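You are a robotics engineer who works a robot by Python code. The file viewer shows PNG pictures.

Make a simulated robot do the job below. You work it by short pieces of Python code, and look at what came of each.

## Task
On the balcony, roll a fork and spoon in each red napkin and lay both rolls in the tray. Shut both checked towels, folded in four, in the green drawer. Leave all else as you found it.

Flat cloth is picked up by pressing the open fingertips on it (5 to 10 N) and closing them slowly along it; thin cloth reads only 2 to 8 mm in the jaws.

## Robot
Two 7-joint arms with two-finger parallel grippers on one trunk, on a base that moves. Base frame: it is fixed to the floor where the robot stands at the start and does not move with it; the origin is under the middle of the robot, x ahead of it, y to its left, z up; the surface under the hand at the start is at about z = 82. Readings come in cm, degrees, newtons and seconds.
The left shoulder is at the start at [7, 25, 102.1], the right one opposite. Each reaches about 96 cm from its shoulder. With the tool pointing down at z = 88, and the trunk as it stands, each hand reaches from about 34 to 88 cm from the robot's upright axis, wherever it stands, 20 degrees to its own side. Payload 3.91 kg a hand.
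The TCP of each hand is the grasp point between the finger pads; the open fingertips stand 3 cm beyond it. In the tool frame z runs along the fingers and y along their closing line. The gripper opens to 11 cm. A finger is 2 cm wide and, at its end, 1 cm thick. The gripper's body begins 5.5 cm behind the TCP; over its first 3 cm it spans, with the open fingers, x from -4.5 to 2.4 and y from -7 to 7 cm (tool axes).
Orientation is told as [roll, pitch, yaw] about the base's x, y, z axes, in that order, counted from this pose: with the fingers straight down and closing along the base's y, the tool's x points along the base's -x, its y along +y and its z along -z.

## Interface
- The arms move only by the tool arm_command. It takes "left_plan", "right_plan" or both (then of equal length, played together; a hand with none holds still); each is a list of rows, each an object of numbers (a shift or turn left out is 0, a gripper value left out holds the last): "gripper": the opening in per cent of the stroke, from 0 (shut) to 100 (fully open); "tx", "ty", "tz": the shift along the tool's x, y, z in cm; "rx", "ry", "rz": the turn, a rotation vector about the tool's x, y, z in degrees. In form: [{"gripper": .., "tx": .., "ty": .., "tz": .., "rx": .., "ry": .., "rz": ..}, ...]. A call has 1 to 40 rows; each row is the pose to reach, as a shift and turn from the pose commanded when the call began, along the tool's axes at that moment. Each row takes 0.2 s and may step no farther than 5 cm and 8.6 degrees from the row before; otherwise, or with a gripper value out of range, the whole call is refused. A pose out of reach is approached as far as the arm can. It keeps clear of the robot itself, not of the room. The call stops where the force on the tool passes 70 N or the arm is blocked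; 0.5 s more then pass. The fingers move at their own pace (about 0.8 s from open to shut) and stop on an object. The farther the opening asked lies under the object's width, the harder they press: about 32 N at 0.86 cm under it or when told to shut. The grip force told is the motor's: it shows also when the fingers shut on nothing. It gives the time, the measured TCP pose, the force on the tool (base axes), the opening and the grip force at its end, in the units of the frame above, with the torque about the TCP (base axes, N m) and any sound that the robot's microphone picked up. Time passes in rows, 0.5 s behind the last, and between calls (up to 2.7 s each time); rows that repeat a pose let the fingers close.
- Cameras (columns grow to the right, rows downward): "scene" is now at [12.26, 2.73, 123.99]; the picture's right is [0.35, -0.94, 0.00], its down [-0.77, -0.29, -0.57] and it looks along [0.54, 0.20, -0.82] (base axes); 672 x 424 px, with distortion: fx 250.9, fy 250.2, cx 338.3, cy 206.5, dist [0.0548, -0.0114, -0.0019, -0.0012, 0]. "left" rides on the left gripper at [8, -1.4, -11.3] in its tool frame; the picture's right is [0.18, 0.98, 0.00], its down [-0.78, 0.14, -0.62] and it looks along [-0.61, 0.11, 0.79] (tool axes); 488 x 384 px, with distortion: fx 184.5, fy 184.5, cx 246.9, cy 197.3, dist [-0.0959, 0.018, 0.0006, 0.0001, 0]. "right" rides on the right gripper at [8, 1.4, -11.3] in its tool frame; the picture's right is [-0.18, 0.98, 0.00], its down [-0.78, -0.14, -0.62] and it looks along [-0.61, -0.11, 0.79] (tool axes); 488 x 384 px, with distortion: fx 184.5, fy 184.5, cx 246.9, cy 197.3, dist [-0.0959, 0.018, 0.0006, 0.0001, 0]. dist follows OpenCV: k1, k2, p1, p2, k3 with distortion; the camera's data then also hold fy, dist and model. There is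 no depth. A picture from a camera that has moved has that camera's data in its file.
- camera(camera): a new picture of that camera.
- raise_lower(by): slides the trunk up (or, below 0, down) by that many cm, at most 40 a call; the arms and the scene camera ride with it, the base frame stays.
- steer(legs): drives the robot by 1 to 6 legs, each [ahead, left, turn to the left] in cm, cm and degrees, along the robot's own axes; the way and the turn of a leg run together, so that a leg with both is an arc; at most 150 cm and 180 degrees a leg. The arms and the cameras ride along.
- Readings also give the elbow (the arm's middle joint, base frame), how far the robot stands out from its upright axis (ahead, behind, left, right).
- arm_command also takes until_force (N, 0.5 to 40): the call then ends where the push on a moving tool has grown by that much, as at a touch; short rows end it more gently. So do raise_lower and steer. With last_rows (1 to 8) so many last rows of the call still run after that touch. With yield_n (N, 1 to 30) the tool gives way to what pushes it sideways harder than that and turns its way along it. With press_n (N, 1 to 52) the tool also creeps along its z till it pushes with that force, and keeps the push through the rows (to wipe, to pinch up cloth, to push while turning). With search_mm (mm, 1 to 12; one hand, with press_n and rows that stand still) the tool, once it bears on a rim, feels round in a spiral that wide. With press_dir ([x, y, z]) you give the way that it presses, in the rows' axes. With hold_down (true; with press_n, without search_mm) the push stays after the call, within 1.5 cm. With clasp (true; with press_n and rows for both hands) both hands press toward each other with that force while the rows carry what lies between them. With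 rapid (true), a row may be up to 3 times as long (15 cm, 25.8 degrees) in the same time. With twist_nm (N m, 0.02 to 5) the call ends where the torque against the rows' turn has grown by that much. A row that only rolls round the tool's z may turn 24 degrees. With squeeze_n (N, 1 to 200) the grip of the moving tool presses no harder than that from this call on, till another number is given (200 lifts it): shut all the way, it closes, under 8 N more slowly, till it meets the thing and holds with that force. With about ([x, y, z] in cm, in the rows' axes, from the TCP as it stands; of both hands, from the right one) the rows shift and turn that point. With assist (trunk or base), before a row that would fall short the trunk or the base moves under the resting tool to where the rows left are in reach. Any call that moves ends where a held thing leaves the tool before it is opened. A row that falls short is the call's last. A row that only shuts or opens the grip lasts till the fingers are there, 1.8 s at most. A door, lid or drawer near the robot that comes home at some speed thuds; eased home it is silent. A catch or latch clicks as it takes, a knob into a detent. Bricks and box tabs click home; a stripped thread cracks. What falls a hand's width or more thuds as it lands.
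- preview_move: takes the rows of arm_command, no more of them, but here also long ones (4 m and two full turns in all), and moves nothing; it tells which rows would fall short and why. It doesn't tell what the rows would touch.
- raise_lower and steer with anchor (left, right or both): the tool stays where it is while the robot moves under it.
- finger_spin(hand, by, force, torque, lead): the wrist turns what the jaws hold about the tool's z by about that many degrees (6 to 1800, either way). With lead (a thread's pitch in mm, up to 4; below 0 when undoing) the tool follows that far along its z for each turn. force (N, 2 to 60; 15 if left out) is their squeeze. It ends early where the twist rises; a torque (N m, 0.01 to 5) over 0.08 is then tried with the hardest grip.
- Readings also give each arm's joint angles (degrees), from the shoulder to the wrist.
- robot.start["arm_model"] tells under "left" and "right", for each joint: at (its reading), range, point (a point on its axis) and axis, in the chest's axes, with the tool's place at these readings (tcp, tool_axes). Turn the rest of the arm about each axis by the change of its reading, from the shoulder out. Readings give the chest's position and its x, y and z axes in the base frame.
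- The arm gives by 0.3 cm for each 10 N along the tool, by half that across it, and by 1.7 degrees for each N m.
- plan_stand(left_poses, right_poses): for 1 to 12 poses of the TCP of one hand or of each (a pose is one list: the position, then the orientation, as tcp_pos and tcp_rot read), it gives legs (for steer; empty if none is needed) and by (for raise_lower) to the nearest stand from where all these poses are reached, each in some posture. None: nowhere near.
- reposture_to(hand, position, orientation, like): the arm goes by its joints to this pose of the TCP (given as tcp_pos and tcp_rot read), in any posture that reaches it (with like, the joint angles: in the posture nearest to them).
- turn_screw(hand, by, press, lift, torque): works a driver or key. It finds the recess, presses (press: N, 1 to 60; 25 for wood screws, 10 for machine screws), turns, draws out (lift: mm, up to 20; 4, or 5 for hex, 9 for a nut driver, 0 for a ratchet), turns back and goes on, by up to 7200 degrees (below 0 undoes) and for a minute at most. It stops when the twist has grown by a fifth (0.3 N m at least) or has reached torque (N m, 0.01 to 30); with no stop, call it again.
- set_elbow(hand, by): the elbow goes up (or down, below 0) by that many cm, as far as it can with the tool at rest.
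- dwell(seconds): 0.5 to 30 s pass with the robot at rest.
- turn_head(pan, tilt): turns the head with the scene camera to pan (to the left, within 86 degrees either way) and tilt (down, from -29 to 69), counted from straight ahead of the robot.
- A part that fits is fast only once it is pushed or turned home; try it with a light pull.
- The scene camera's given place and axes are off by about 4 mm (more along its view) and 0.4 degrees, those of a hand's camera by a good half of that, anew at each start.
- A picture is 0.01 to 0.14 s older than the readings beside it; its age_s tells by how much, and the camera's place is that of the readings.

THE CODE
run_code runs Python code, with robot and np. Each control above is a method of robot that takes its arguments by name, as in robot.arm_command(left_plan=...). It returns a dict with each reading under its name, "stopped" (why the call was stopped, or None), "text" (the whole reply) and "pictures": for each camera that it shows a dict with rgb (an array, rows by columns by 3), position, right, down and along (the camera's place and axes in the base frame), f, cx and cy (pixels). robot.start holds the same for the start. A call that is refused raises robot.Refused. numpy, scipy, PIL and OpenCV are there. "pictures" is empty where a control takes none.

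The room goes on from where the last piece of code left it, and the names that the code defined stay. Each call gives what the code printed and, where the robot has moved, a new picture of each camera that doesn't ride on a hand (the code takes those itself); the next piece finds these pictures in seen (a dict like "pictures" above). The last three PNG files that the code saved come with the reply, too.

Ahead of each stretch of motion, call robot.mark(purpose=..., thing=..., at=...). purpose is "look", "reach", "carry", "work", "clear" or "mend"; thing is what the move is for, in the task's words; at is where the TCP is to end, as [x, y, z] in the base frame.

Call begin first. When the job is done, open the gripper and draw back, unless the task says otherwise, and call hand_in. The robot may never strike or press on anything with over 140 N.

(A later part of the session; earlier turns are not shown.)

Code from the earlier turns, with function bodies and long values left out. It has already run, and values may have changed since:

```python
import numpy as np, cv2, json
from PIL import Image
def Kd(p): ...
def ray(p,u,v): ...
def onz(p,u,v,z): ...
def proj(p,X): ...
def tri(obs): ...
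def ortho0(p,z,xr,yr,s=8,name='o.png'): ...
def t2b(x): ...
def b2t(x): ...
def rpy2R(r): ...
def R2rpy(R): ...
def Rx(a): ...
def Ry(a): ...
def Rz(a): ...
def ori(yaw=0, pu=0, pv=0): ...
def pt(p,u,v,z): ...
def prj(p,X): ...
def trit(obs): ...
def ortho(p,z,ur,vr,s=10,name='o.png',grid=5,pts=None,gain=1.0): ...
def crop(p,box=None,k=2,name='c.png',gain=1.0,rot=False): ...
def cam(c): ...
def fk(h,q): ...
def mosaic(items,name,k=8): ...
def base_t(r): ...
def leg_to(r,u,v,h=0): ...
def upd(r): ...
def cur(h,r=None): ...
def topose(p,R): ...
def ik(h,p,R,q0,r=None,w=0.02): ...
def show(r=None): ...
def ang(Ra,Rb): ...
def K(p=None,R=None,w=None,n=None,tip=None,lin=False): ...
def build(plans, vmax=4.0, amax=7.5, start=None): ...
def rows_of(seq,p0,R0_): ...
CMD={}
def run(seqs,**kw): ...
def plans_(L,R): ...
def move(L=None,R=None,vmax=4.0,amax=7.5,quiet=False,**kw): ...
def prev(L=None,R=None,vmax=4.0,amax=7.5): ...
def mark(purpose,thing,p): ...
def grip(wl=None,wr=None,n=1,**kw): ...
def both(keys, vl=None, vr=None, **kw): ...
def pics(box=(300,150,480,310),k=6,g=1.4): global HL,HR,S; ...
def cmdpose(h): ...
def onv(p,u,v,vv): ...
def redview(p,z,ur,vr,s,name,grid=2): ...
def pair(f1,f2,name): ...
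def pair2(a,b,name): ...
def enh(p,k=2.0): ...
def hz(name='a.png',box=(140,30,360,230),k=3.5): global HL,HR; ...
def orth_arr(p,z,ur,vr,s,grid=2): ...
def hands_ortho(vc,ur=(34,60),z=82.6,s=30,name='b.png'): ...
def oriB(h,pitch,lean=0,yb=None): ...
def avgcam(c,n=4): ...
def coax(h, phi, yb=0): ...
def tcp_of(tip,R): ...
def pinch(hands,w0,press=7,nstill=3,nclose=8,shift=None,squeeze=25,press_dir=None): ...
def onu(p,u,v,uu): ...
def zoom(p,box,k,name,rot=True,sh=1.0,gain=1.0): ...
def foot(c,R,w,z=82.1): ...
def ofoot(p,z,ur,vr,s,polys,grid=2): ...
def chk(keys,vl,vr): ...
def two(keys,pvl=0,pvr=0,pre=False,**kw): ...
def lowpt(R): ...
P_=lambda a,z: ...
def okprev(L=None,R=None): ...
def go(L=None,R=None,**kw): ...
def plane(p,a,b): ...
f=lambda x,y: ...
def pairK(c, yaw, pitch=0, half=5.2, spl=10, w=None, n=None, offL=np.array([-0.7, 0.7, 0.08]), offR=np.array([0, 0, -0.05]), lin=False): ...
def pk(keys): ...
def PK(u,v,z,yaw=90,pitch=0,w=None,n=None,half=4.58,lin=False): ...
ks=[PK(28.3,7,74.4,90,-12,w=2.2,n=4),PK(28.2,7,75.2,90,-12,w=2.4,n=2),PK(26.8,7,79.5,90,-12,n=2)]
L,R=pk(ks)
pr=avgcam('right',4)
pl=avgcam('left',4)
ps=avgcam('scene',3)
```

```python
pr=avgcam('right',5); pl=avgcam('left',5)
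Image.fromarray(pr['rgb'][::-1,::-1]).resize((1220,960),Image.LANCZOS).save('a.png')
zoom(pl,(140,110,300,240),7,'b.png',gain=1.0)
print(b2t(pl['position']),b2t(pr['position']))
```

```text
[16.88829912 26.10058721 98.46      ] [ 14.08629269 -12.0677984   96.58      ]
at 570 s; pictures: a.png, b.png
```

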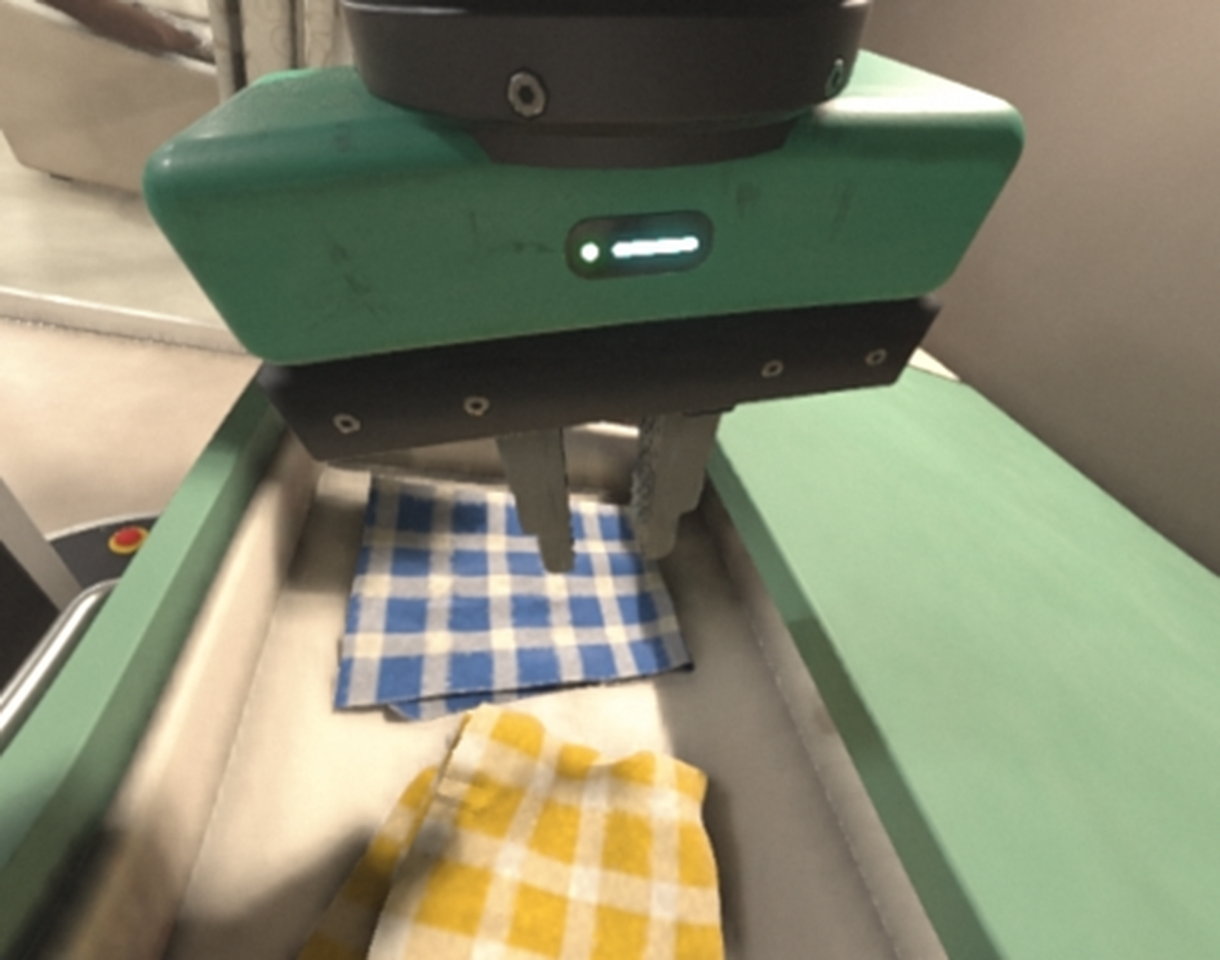

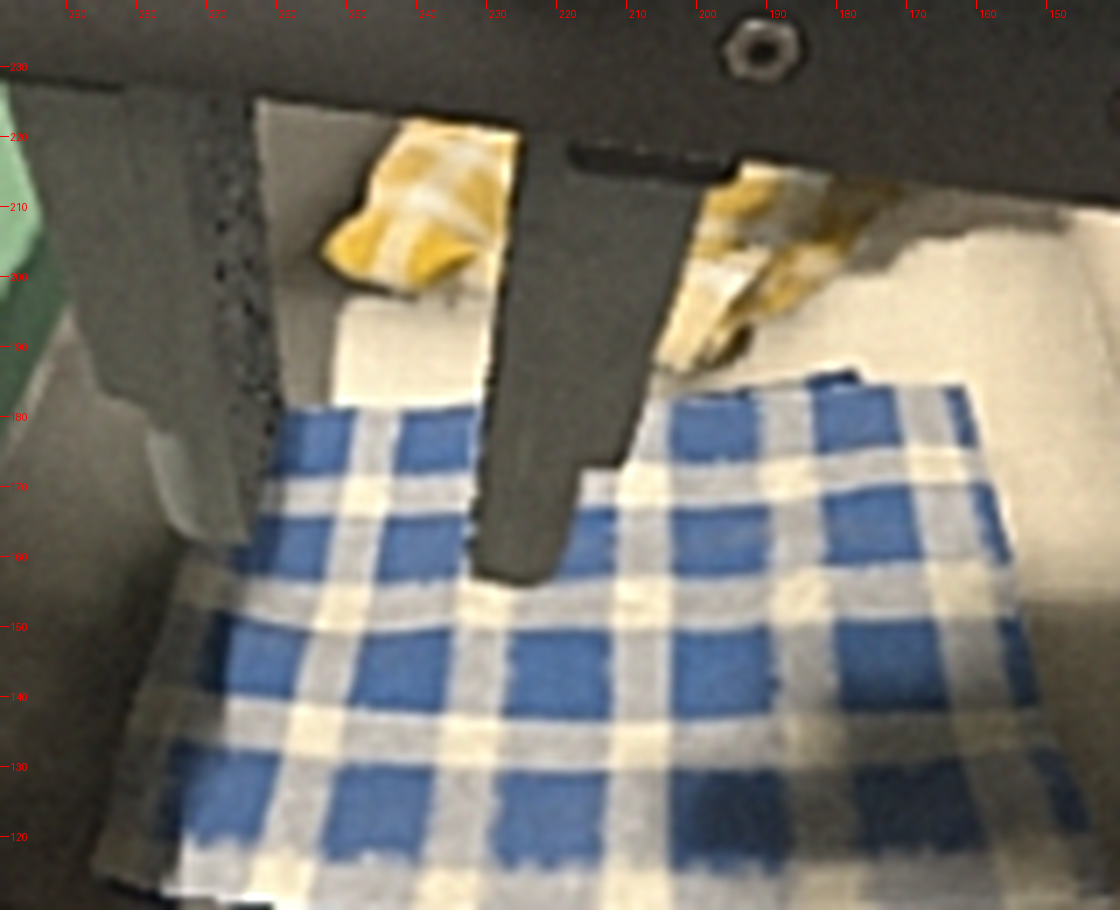

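```python
print('yellow spine top',trit([(pr,205,75),(pl,253,203)]))
CMD.clear()
Rh=ori(90,-70)
R=[K(tip=[8,-4,85],R=ori(90,-44,-3),w=2.8,n=4),K(tip=[-1.8,-5,82],R=ori(90,-64),n=4),K(tip=[-2.2,-5.3,75.6],R=Rh,n=4)]
L=[K(tip=[19,22,93],R=ori(-80,-10,6),w=5,n=4),K(tip=[15,31,100],R=ori(-65,-10,3),w=8,n=4),K(tip=[12,36,103],R=ori(-55,-10,0),w=10,n=4)]
okprev(R=R+[K(tip=[1.9,-5.3,74.1],R=Rh,n=3),K(tip=[31.5,-5,73.95],R=Rh,n=10)])
mark('reach','green drawer',np.array([1.9,-5.3,74.1])-3*Rh[:,2])
r=go(L,R)
pr=avgcam('right',3); ps=avgcam('scene',3)
Image.fromarray(pr['rgb'][::-1,::-1]).resize((976,768),Image.LANCZOS).save('a.png')
zoom(ps,(310,240,510,350),6,'c.png',rot=False,gain=1.1)
```

```text
yellow spine top (array([30.08, -7.01, 70.01]), [0.45, 0.45])
25 rows: every row is in reach
12 rows: left hand would fall short: row 11, 12 (row 11: joint 4 at its end (1 is at the shoulder); short by 0.8 cm and 1.0 degrees; the last pose is in reach with the trunk moved by 5.0 cm; with assist the robot looks for a place from which the rows are in reach)
Traceback (most recent call last):
  File "code191", line 8, in <module>
    r=go(L,R)
  File "code137", line 7, in go
    raise RuntimeError('not in reach')
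RuntimeError: not in reach
at 570 s; pictures: scene
```

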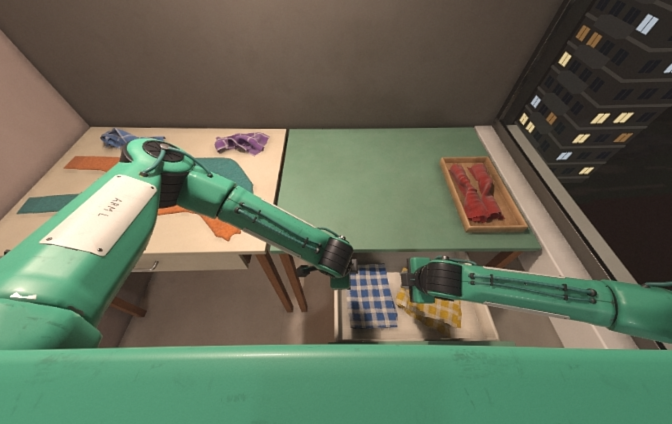

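```python
CMD.clear()
L=[K(tip=[19.5,21,91],R=ori(-82,-9,6),w=5,n=4),K(tip=[17,28,95],R=ori(-70,-6,3),w=8,n=4),K(tip=[15,32,96],R=ori(-62,-4,0),w=10,n=4)]
mark('reach','green drawer',np.array([1.9,-5.3,74.1])-3*Rh[:,2])
r=go(L,R)
pr=avgcam('right',3); ps=avgcam('scene',3)
Image.fromarray(pr['rgb'][::-1,::-1]).resize((976,768),Image.LANCZOS).save('a.png')
zoom(ps,(310,240,510,350),6,'c.png',rot=False,gain=1.1)
ortho(ps,70,(3,36),(-30,20),s=22,name='b.png',grid=5)
```

```text
12 rows: every row is in reach
t 573.3 stopped: None
 left: tcp [14.81 31.98 98.98] tip [15.03 31.97 95.99] z [ 0.07 -0.   -1.  ] w 9.97 gf 0.0 F [-0.   0.2 -0.3] T [-0.02 -0.01  0.  ] elb [ 19.  65. 133.] q [85, 36, -122, 132, 58, -69, 43]
 right: tcp [-5.02 -5.38 76.61] tip [-2.21 -5.38 75.58] z [ 0.94  0.   -0.34] w 2.83 gf 0.2 F [ 0.2 -0.4 -0.2] T [ 0.03 -0.03  0.05] elb [-16. -33. 107.] q [-2, 45, -100, 97, -77, -89, 39]
  ["left joints allow a turn about the tool's z of: [230.0, -170.0]", "right joints allow a turn about the tool's z of: [130.0, -220.0]"]
at 573 s; pictures: scene, a.png, c.png, b.png
```

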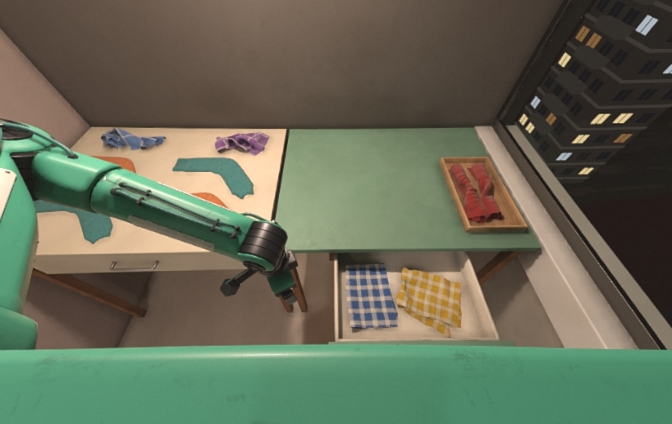

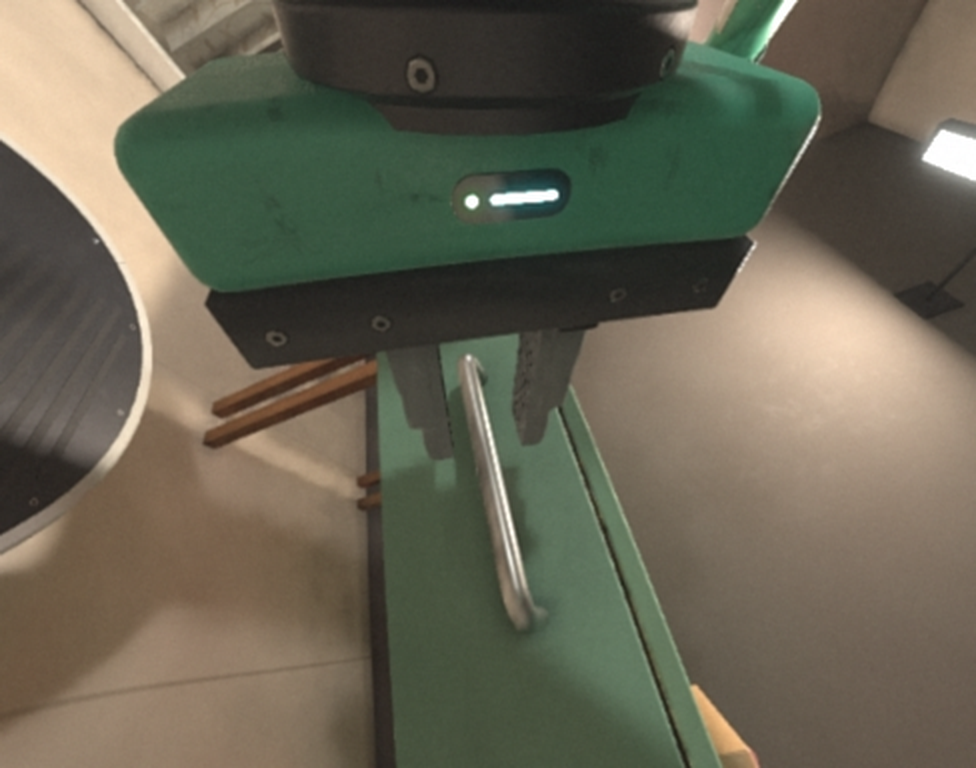

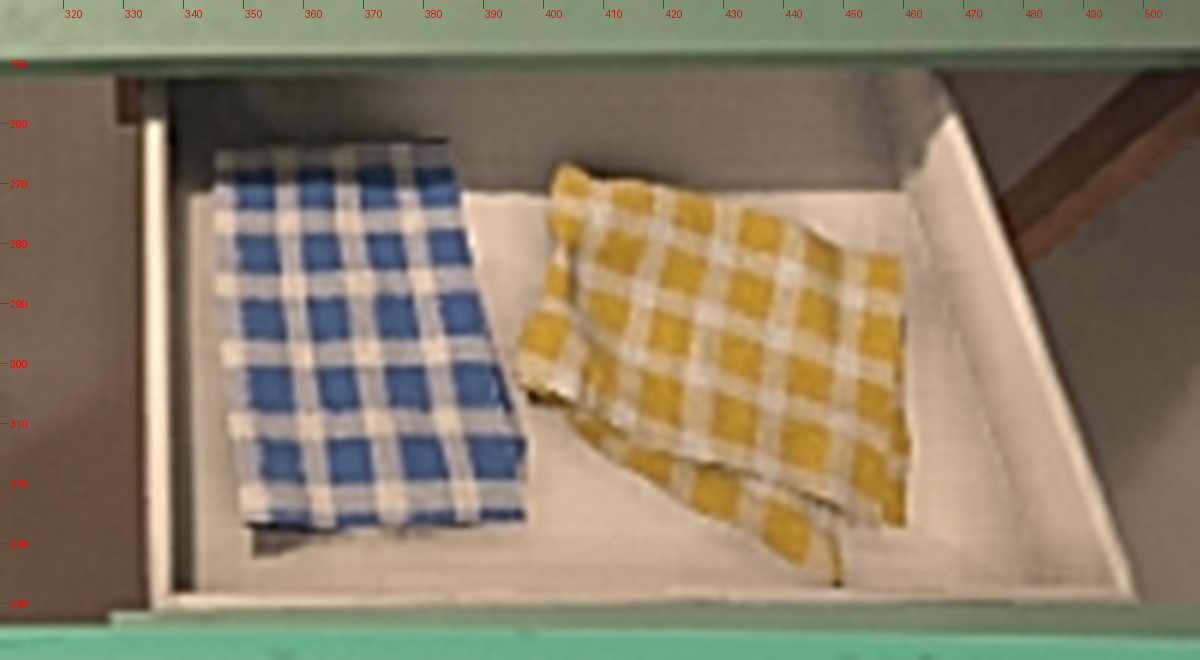

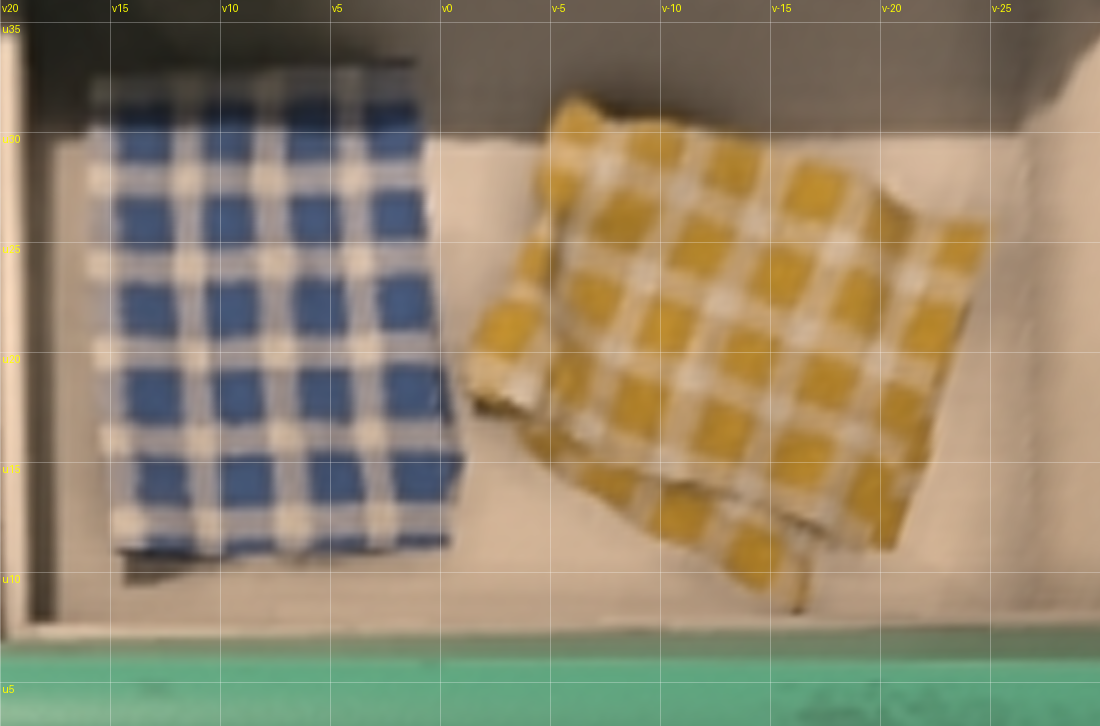

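```python
CMD.clear()
print('bar',onu(pr,488-497/2,384-500/2,0.4),onu(pr,488-470/2,384-375/2,0.4))
r=go(R=[K(tip=[1.8,-5.3,74.1],R=Rh,n=3),K(w=0.4,n=3),K(n=1)],quiet=False)
CMD.clear()
mark('work','green drawer',np.array([31.5,-5,73.95])-3*Rh[:,2])
p,R=cur('right'); t=p+3*R[:,2]
if 0.6<r['right_width']<1.6:
    r=move(R=[K(tip=t+[1.5,0,0],n=2),K(tip=t+[14,0.12,-0.06],n=6),K(tip=t+[26,0.25,-0.12],n=6),K(tip=t+[28.2,0.28,-0.14],n=3)],yield_n=8); CMD.clear()
pr=avgcam('right',2)
Image.fromarray(pr['rgb'][::-1,::-1]).resize((976,768),Image.LANCZOS).save('a.png')
```

```text
bar [ 0.4 -7.9 74.9] [ 0.4 -0.4 74.8]
7 rows: every row is in reach
t 575.5 stopped: None
 left: tcp [14.82 32.   98.96] tip [15.04 31.99 95.97] z [ 0.07 -0.   -1.  ] w 9.97 gf 0.1 F [-0.1  0.5 -0.3] T [-0.05 -0.02 -0.01] elb [ 19.  65. 133.] q [85, 36, -122, 132, 58, -69, 43]
 right: tcp [-0.93 -5.3  75.23] tip [ 1.89 -5.3  74.2 ] z [ 0.94  0.   -0.34] w 1.08 gf 22.6 F [ 3.3 -0.4  2.2] T [-0.34 -0.03  0.37] elb [-14. -33. 106.] q [2, 44, -99, 95, -74, -85, 39]
  ["right joints allow a turn about the tool's z of: [130.0, -220.0]"]
t 579.3 stopped: None
 left: tcp [14.77 32.01 99.02] tip [14.99 32.   96.03] z [ 0.07 -0.   -1.  ] w 9.97 gf 0.0 F [ 0.3  0.3 -0.3] T [-0.02  0.02  0.  ] elb [ 19.  65. 133.] q [85, 35, -122, 132, 58, -69, 43]
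 right: tcp [26.64 -5.01 75.11] tip [29.46 -5.   74.08] z [ 0.94  0.   -0.34] w 1.08 gf 22.5 F [-12.8   2.1   6.4] T [-0.23 -0.05  0.17] elb [ -3. -30. 106.] q [20, 39, -86, 85, -58, -59, 34]
  ["right joints allow a turn about the tool's z of: [150.0, -230.0]"]
at 579 s; pictures: scene, a.png
```

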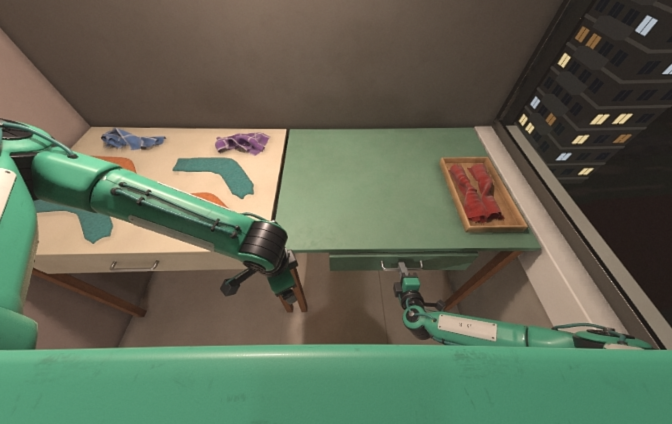

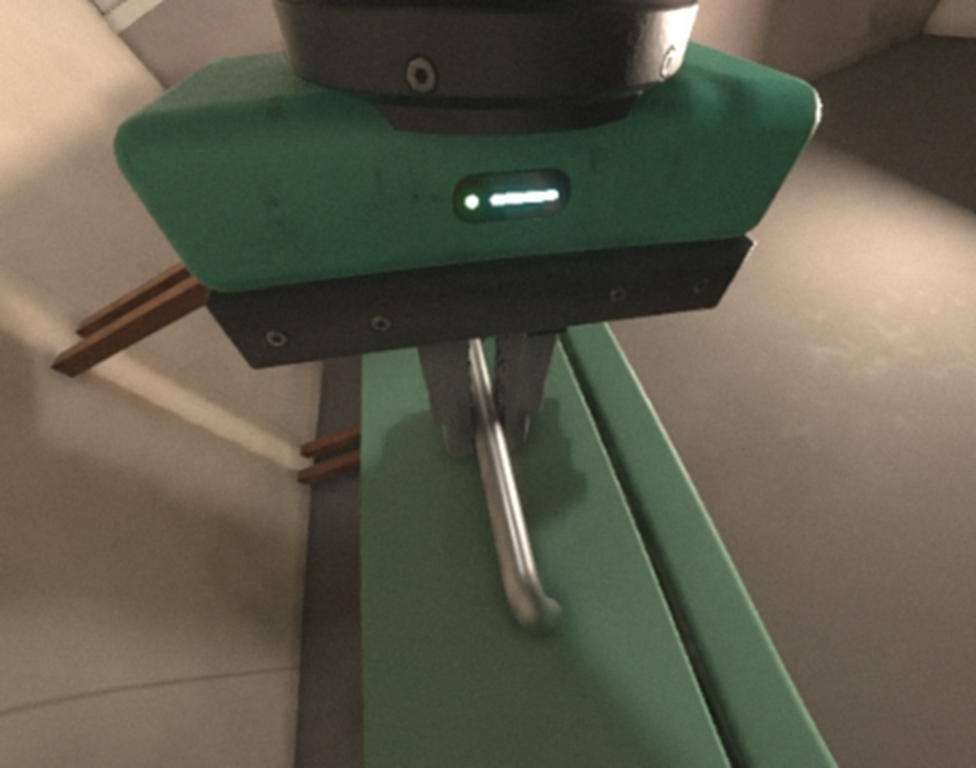

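```python
CMD.clear()
p,R=cmdpose('right'); t=p+3*R[:,2]; print(t)
r=move(R=[K(tip=[t[0]+3.3,-4.98,74.0],n=8,lin=True)],until_force=11); CMD.clear()
pr=avgcam('right',2)
Image.fromarray(pr['rgb'][::-1,::-1]).resize((976,768),Image.LANCZOS).save('a.png')
```

```text
[29.85462426 -5.03227187 73.9149071 ]
t 581.5 stopped: stopped in row 8 (right hand): the force on the tool changed by as much as was asked; the commanded pose now lies on the row's line, as far along as the tool got
 left: tcp [14.86 32.   99.01] tip [15.08 31.99 96.02] z [ 0.07 -0.   -1.  ] w 9.97 gf 0.1 F [ 0.3  0.3 -0.3] T [-0.02  0.05 -0.01] elb [ 19.  65. 133.] q [85, 35, -122, 132, 58, -69, 43]
 right: tcp [28.87 -5.02 75.03] tip [31.69 -5.01 73.98] z [ 0.94  0.   -0.35] w 1.08 gf 22.4 F [ 1.1  1.7 -0.4] T [-0.23  0.    0.18] elb [ -2. -30. 106.] q [21, 38, -84, 83, -57, -57, 33]
  ["right joints allow a turn about the tool's z of: [150.0, -230.0]", 'heard: thud', "stopped in row 8 (right hand): the force on the tool changed by as much as was asked; the commanded pose now lies on the row's line, as far along as the tool got"]
at 581 s; pictures: scene, a.png
```

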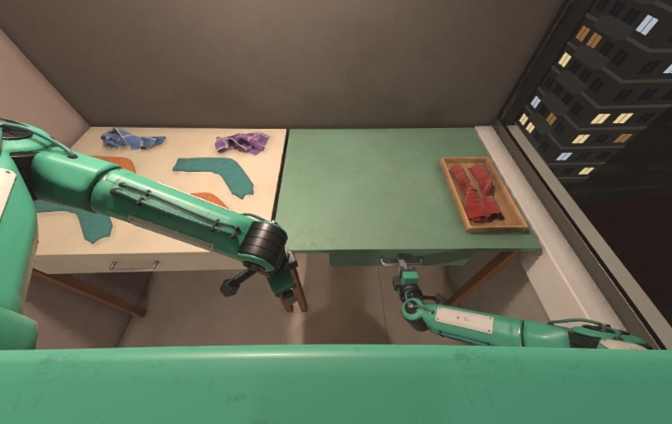

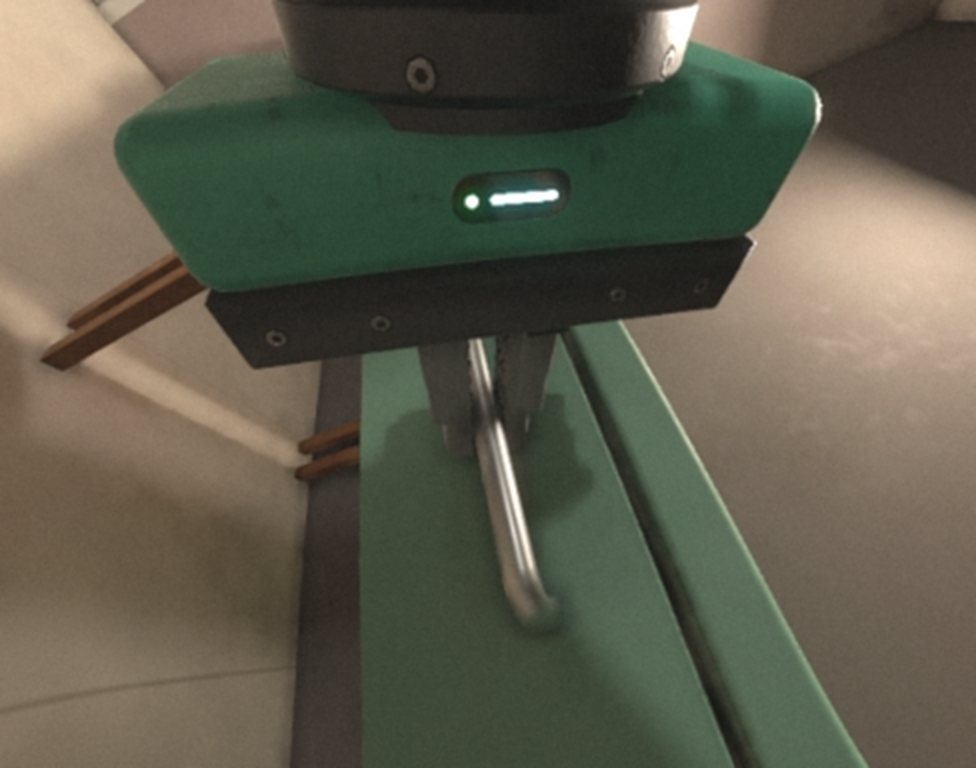

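```python
CMD.clear()
p,R=cur('right'); t=p+3*R[:,2]
mark('clear','green drawer',[12,-10,87])
r=go(R=[K(tip=t,w=3.0,n=2),K(tip=t-4.5*R[:,2],w=3.6,n=3),K(tip=[20,-7.5,79.5],R=ori(84,-58),w=7,n=3),K(tip=[14,-10,85],R=ori(72,-38),w=10,n=4)],squeeze_n=200)
ps=avgcam('scene',6); pr=avgcam('right',3); pl=avgcam('left',3)
Image.fromarray(ps['rgb']).resize((1344,848),Image.LANCZOS).save('a.png')
zoom(ps,(420,140,550,270),7,'b.png',rot=False,gain=1.2)
Image.fromarray(np.hstack([pr['rgb'][::-1,::-1],pl['rgb'][::-1,::-1]])).resize((1464,576),Image.LANCZOS).save('c.png')
```

```text
12 rows: every row is in reach
t 584.9 stopped: None
 left: tcp [14.84 31.92 99.  ] tip [15.06 31.92 96.01] z [ 0.07 -0.   -1.  ] w 9.97 gf 0.1 F [ 0.   0.3 -0.3] T [-0.02  0.01  0.  ] elb [ 19.  65. 133.] q [85, 36, -122, 132, 58, -69, 43]
 right: tcp [ 12.01 -10.11  87.22] tip [ 13.88 -10.11  84.87] z [ 0.62 -0.   -0.78] w 9.97 gf 0.0 F [ 0.1 -0.3 -0.6] T [ 0.03 -0.03  0.01] elb [ -9. -42. 119.] q [16, 66, -82, 128, -18, -63, 24]
  ["right joints allow a turn about the tool's z of: [260.0, -220.0]"]
at 585 s; pictures: scene, a.png, b.png, c.png
```

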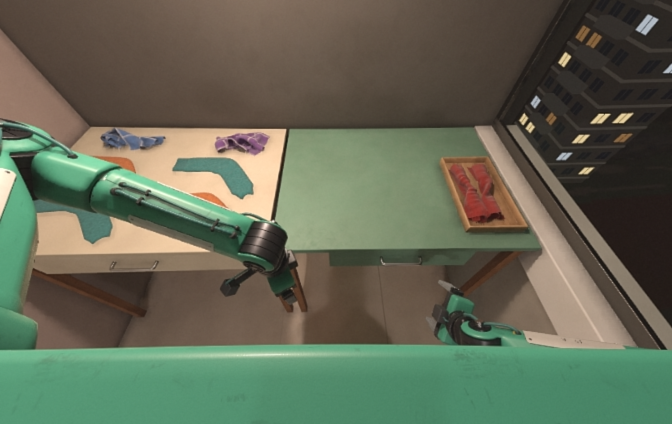

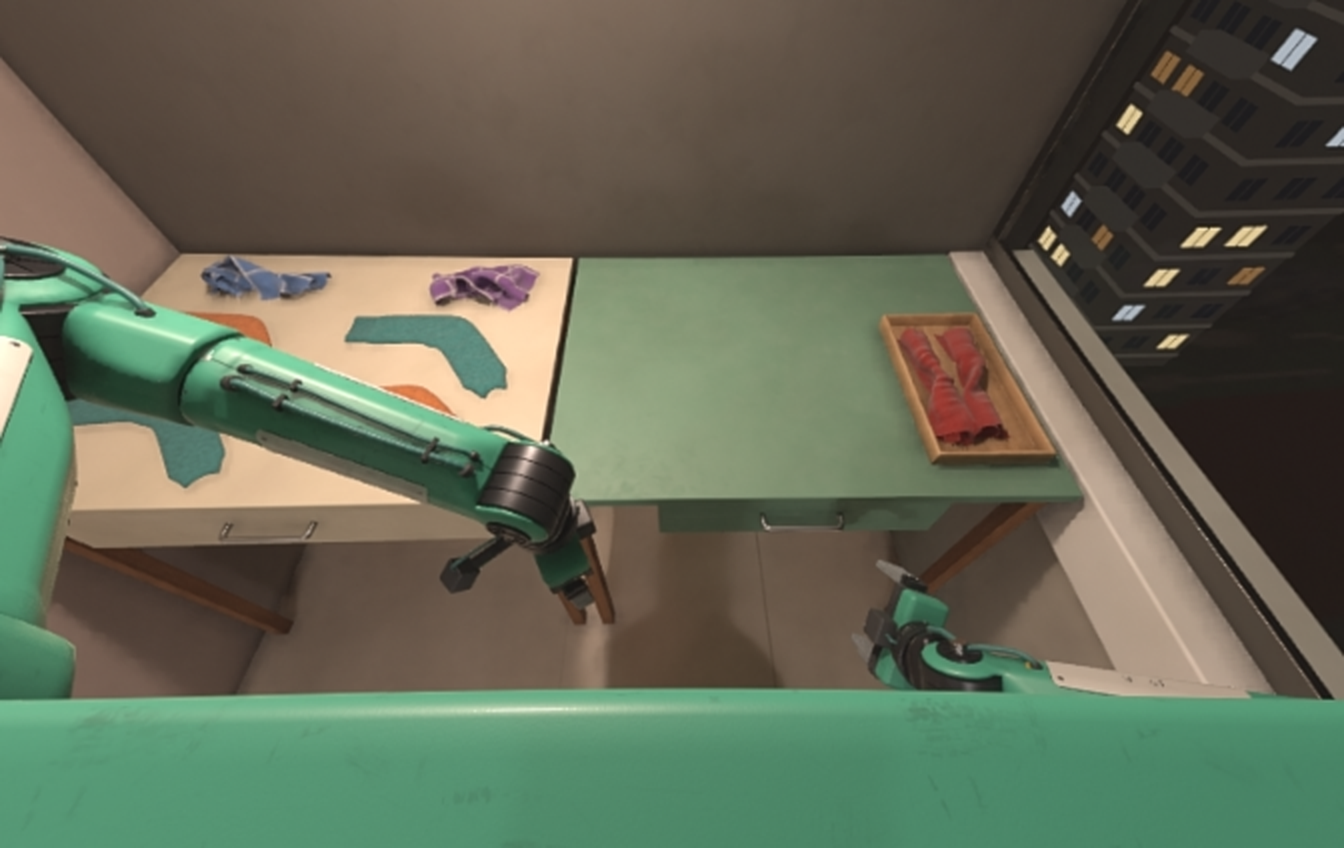

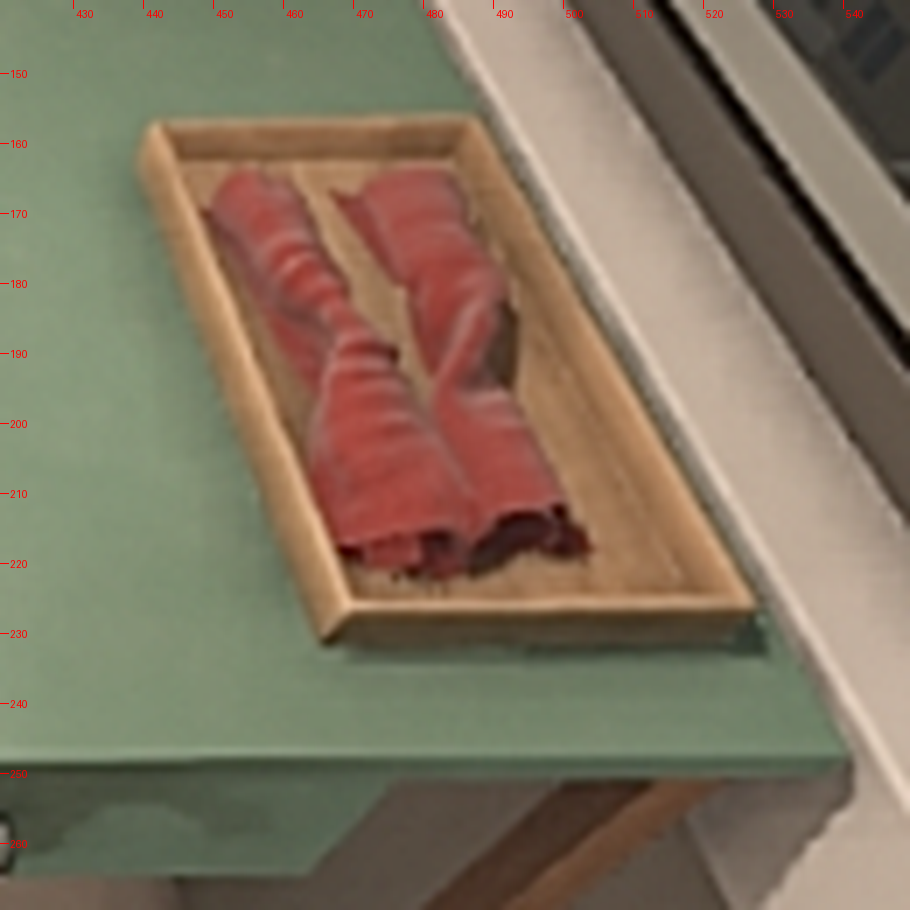

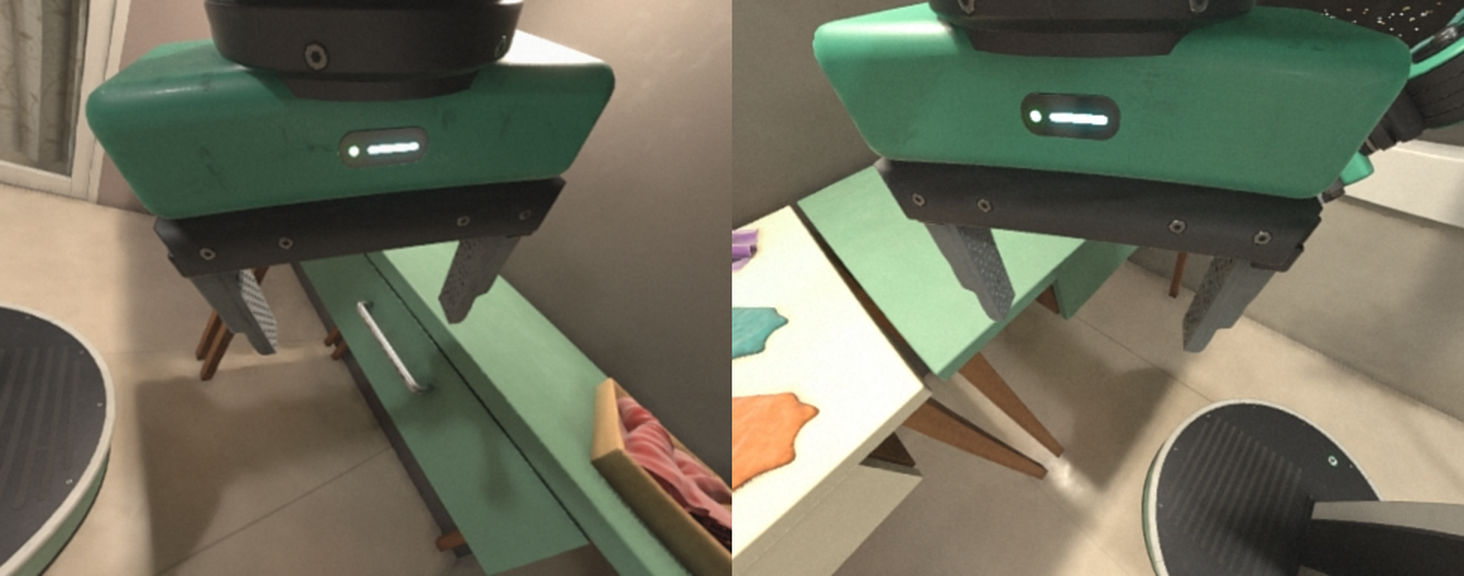

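Request:
hand_in()

```text
Handed in.
```

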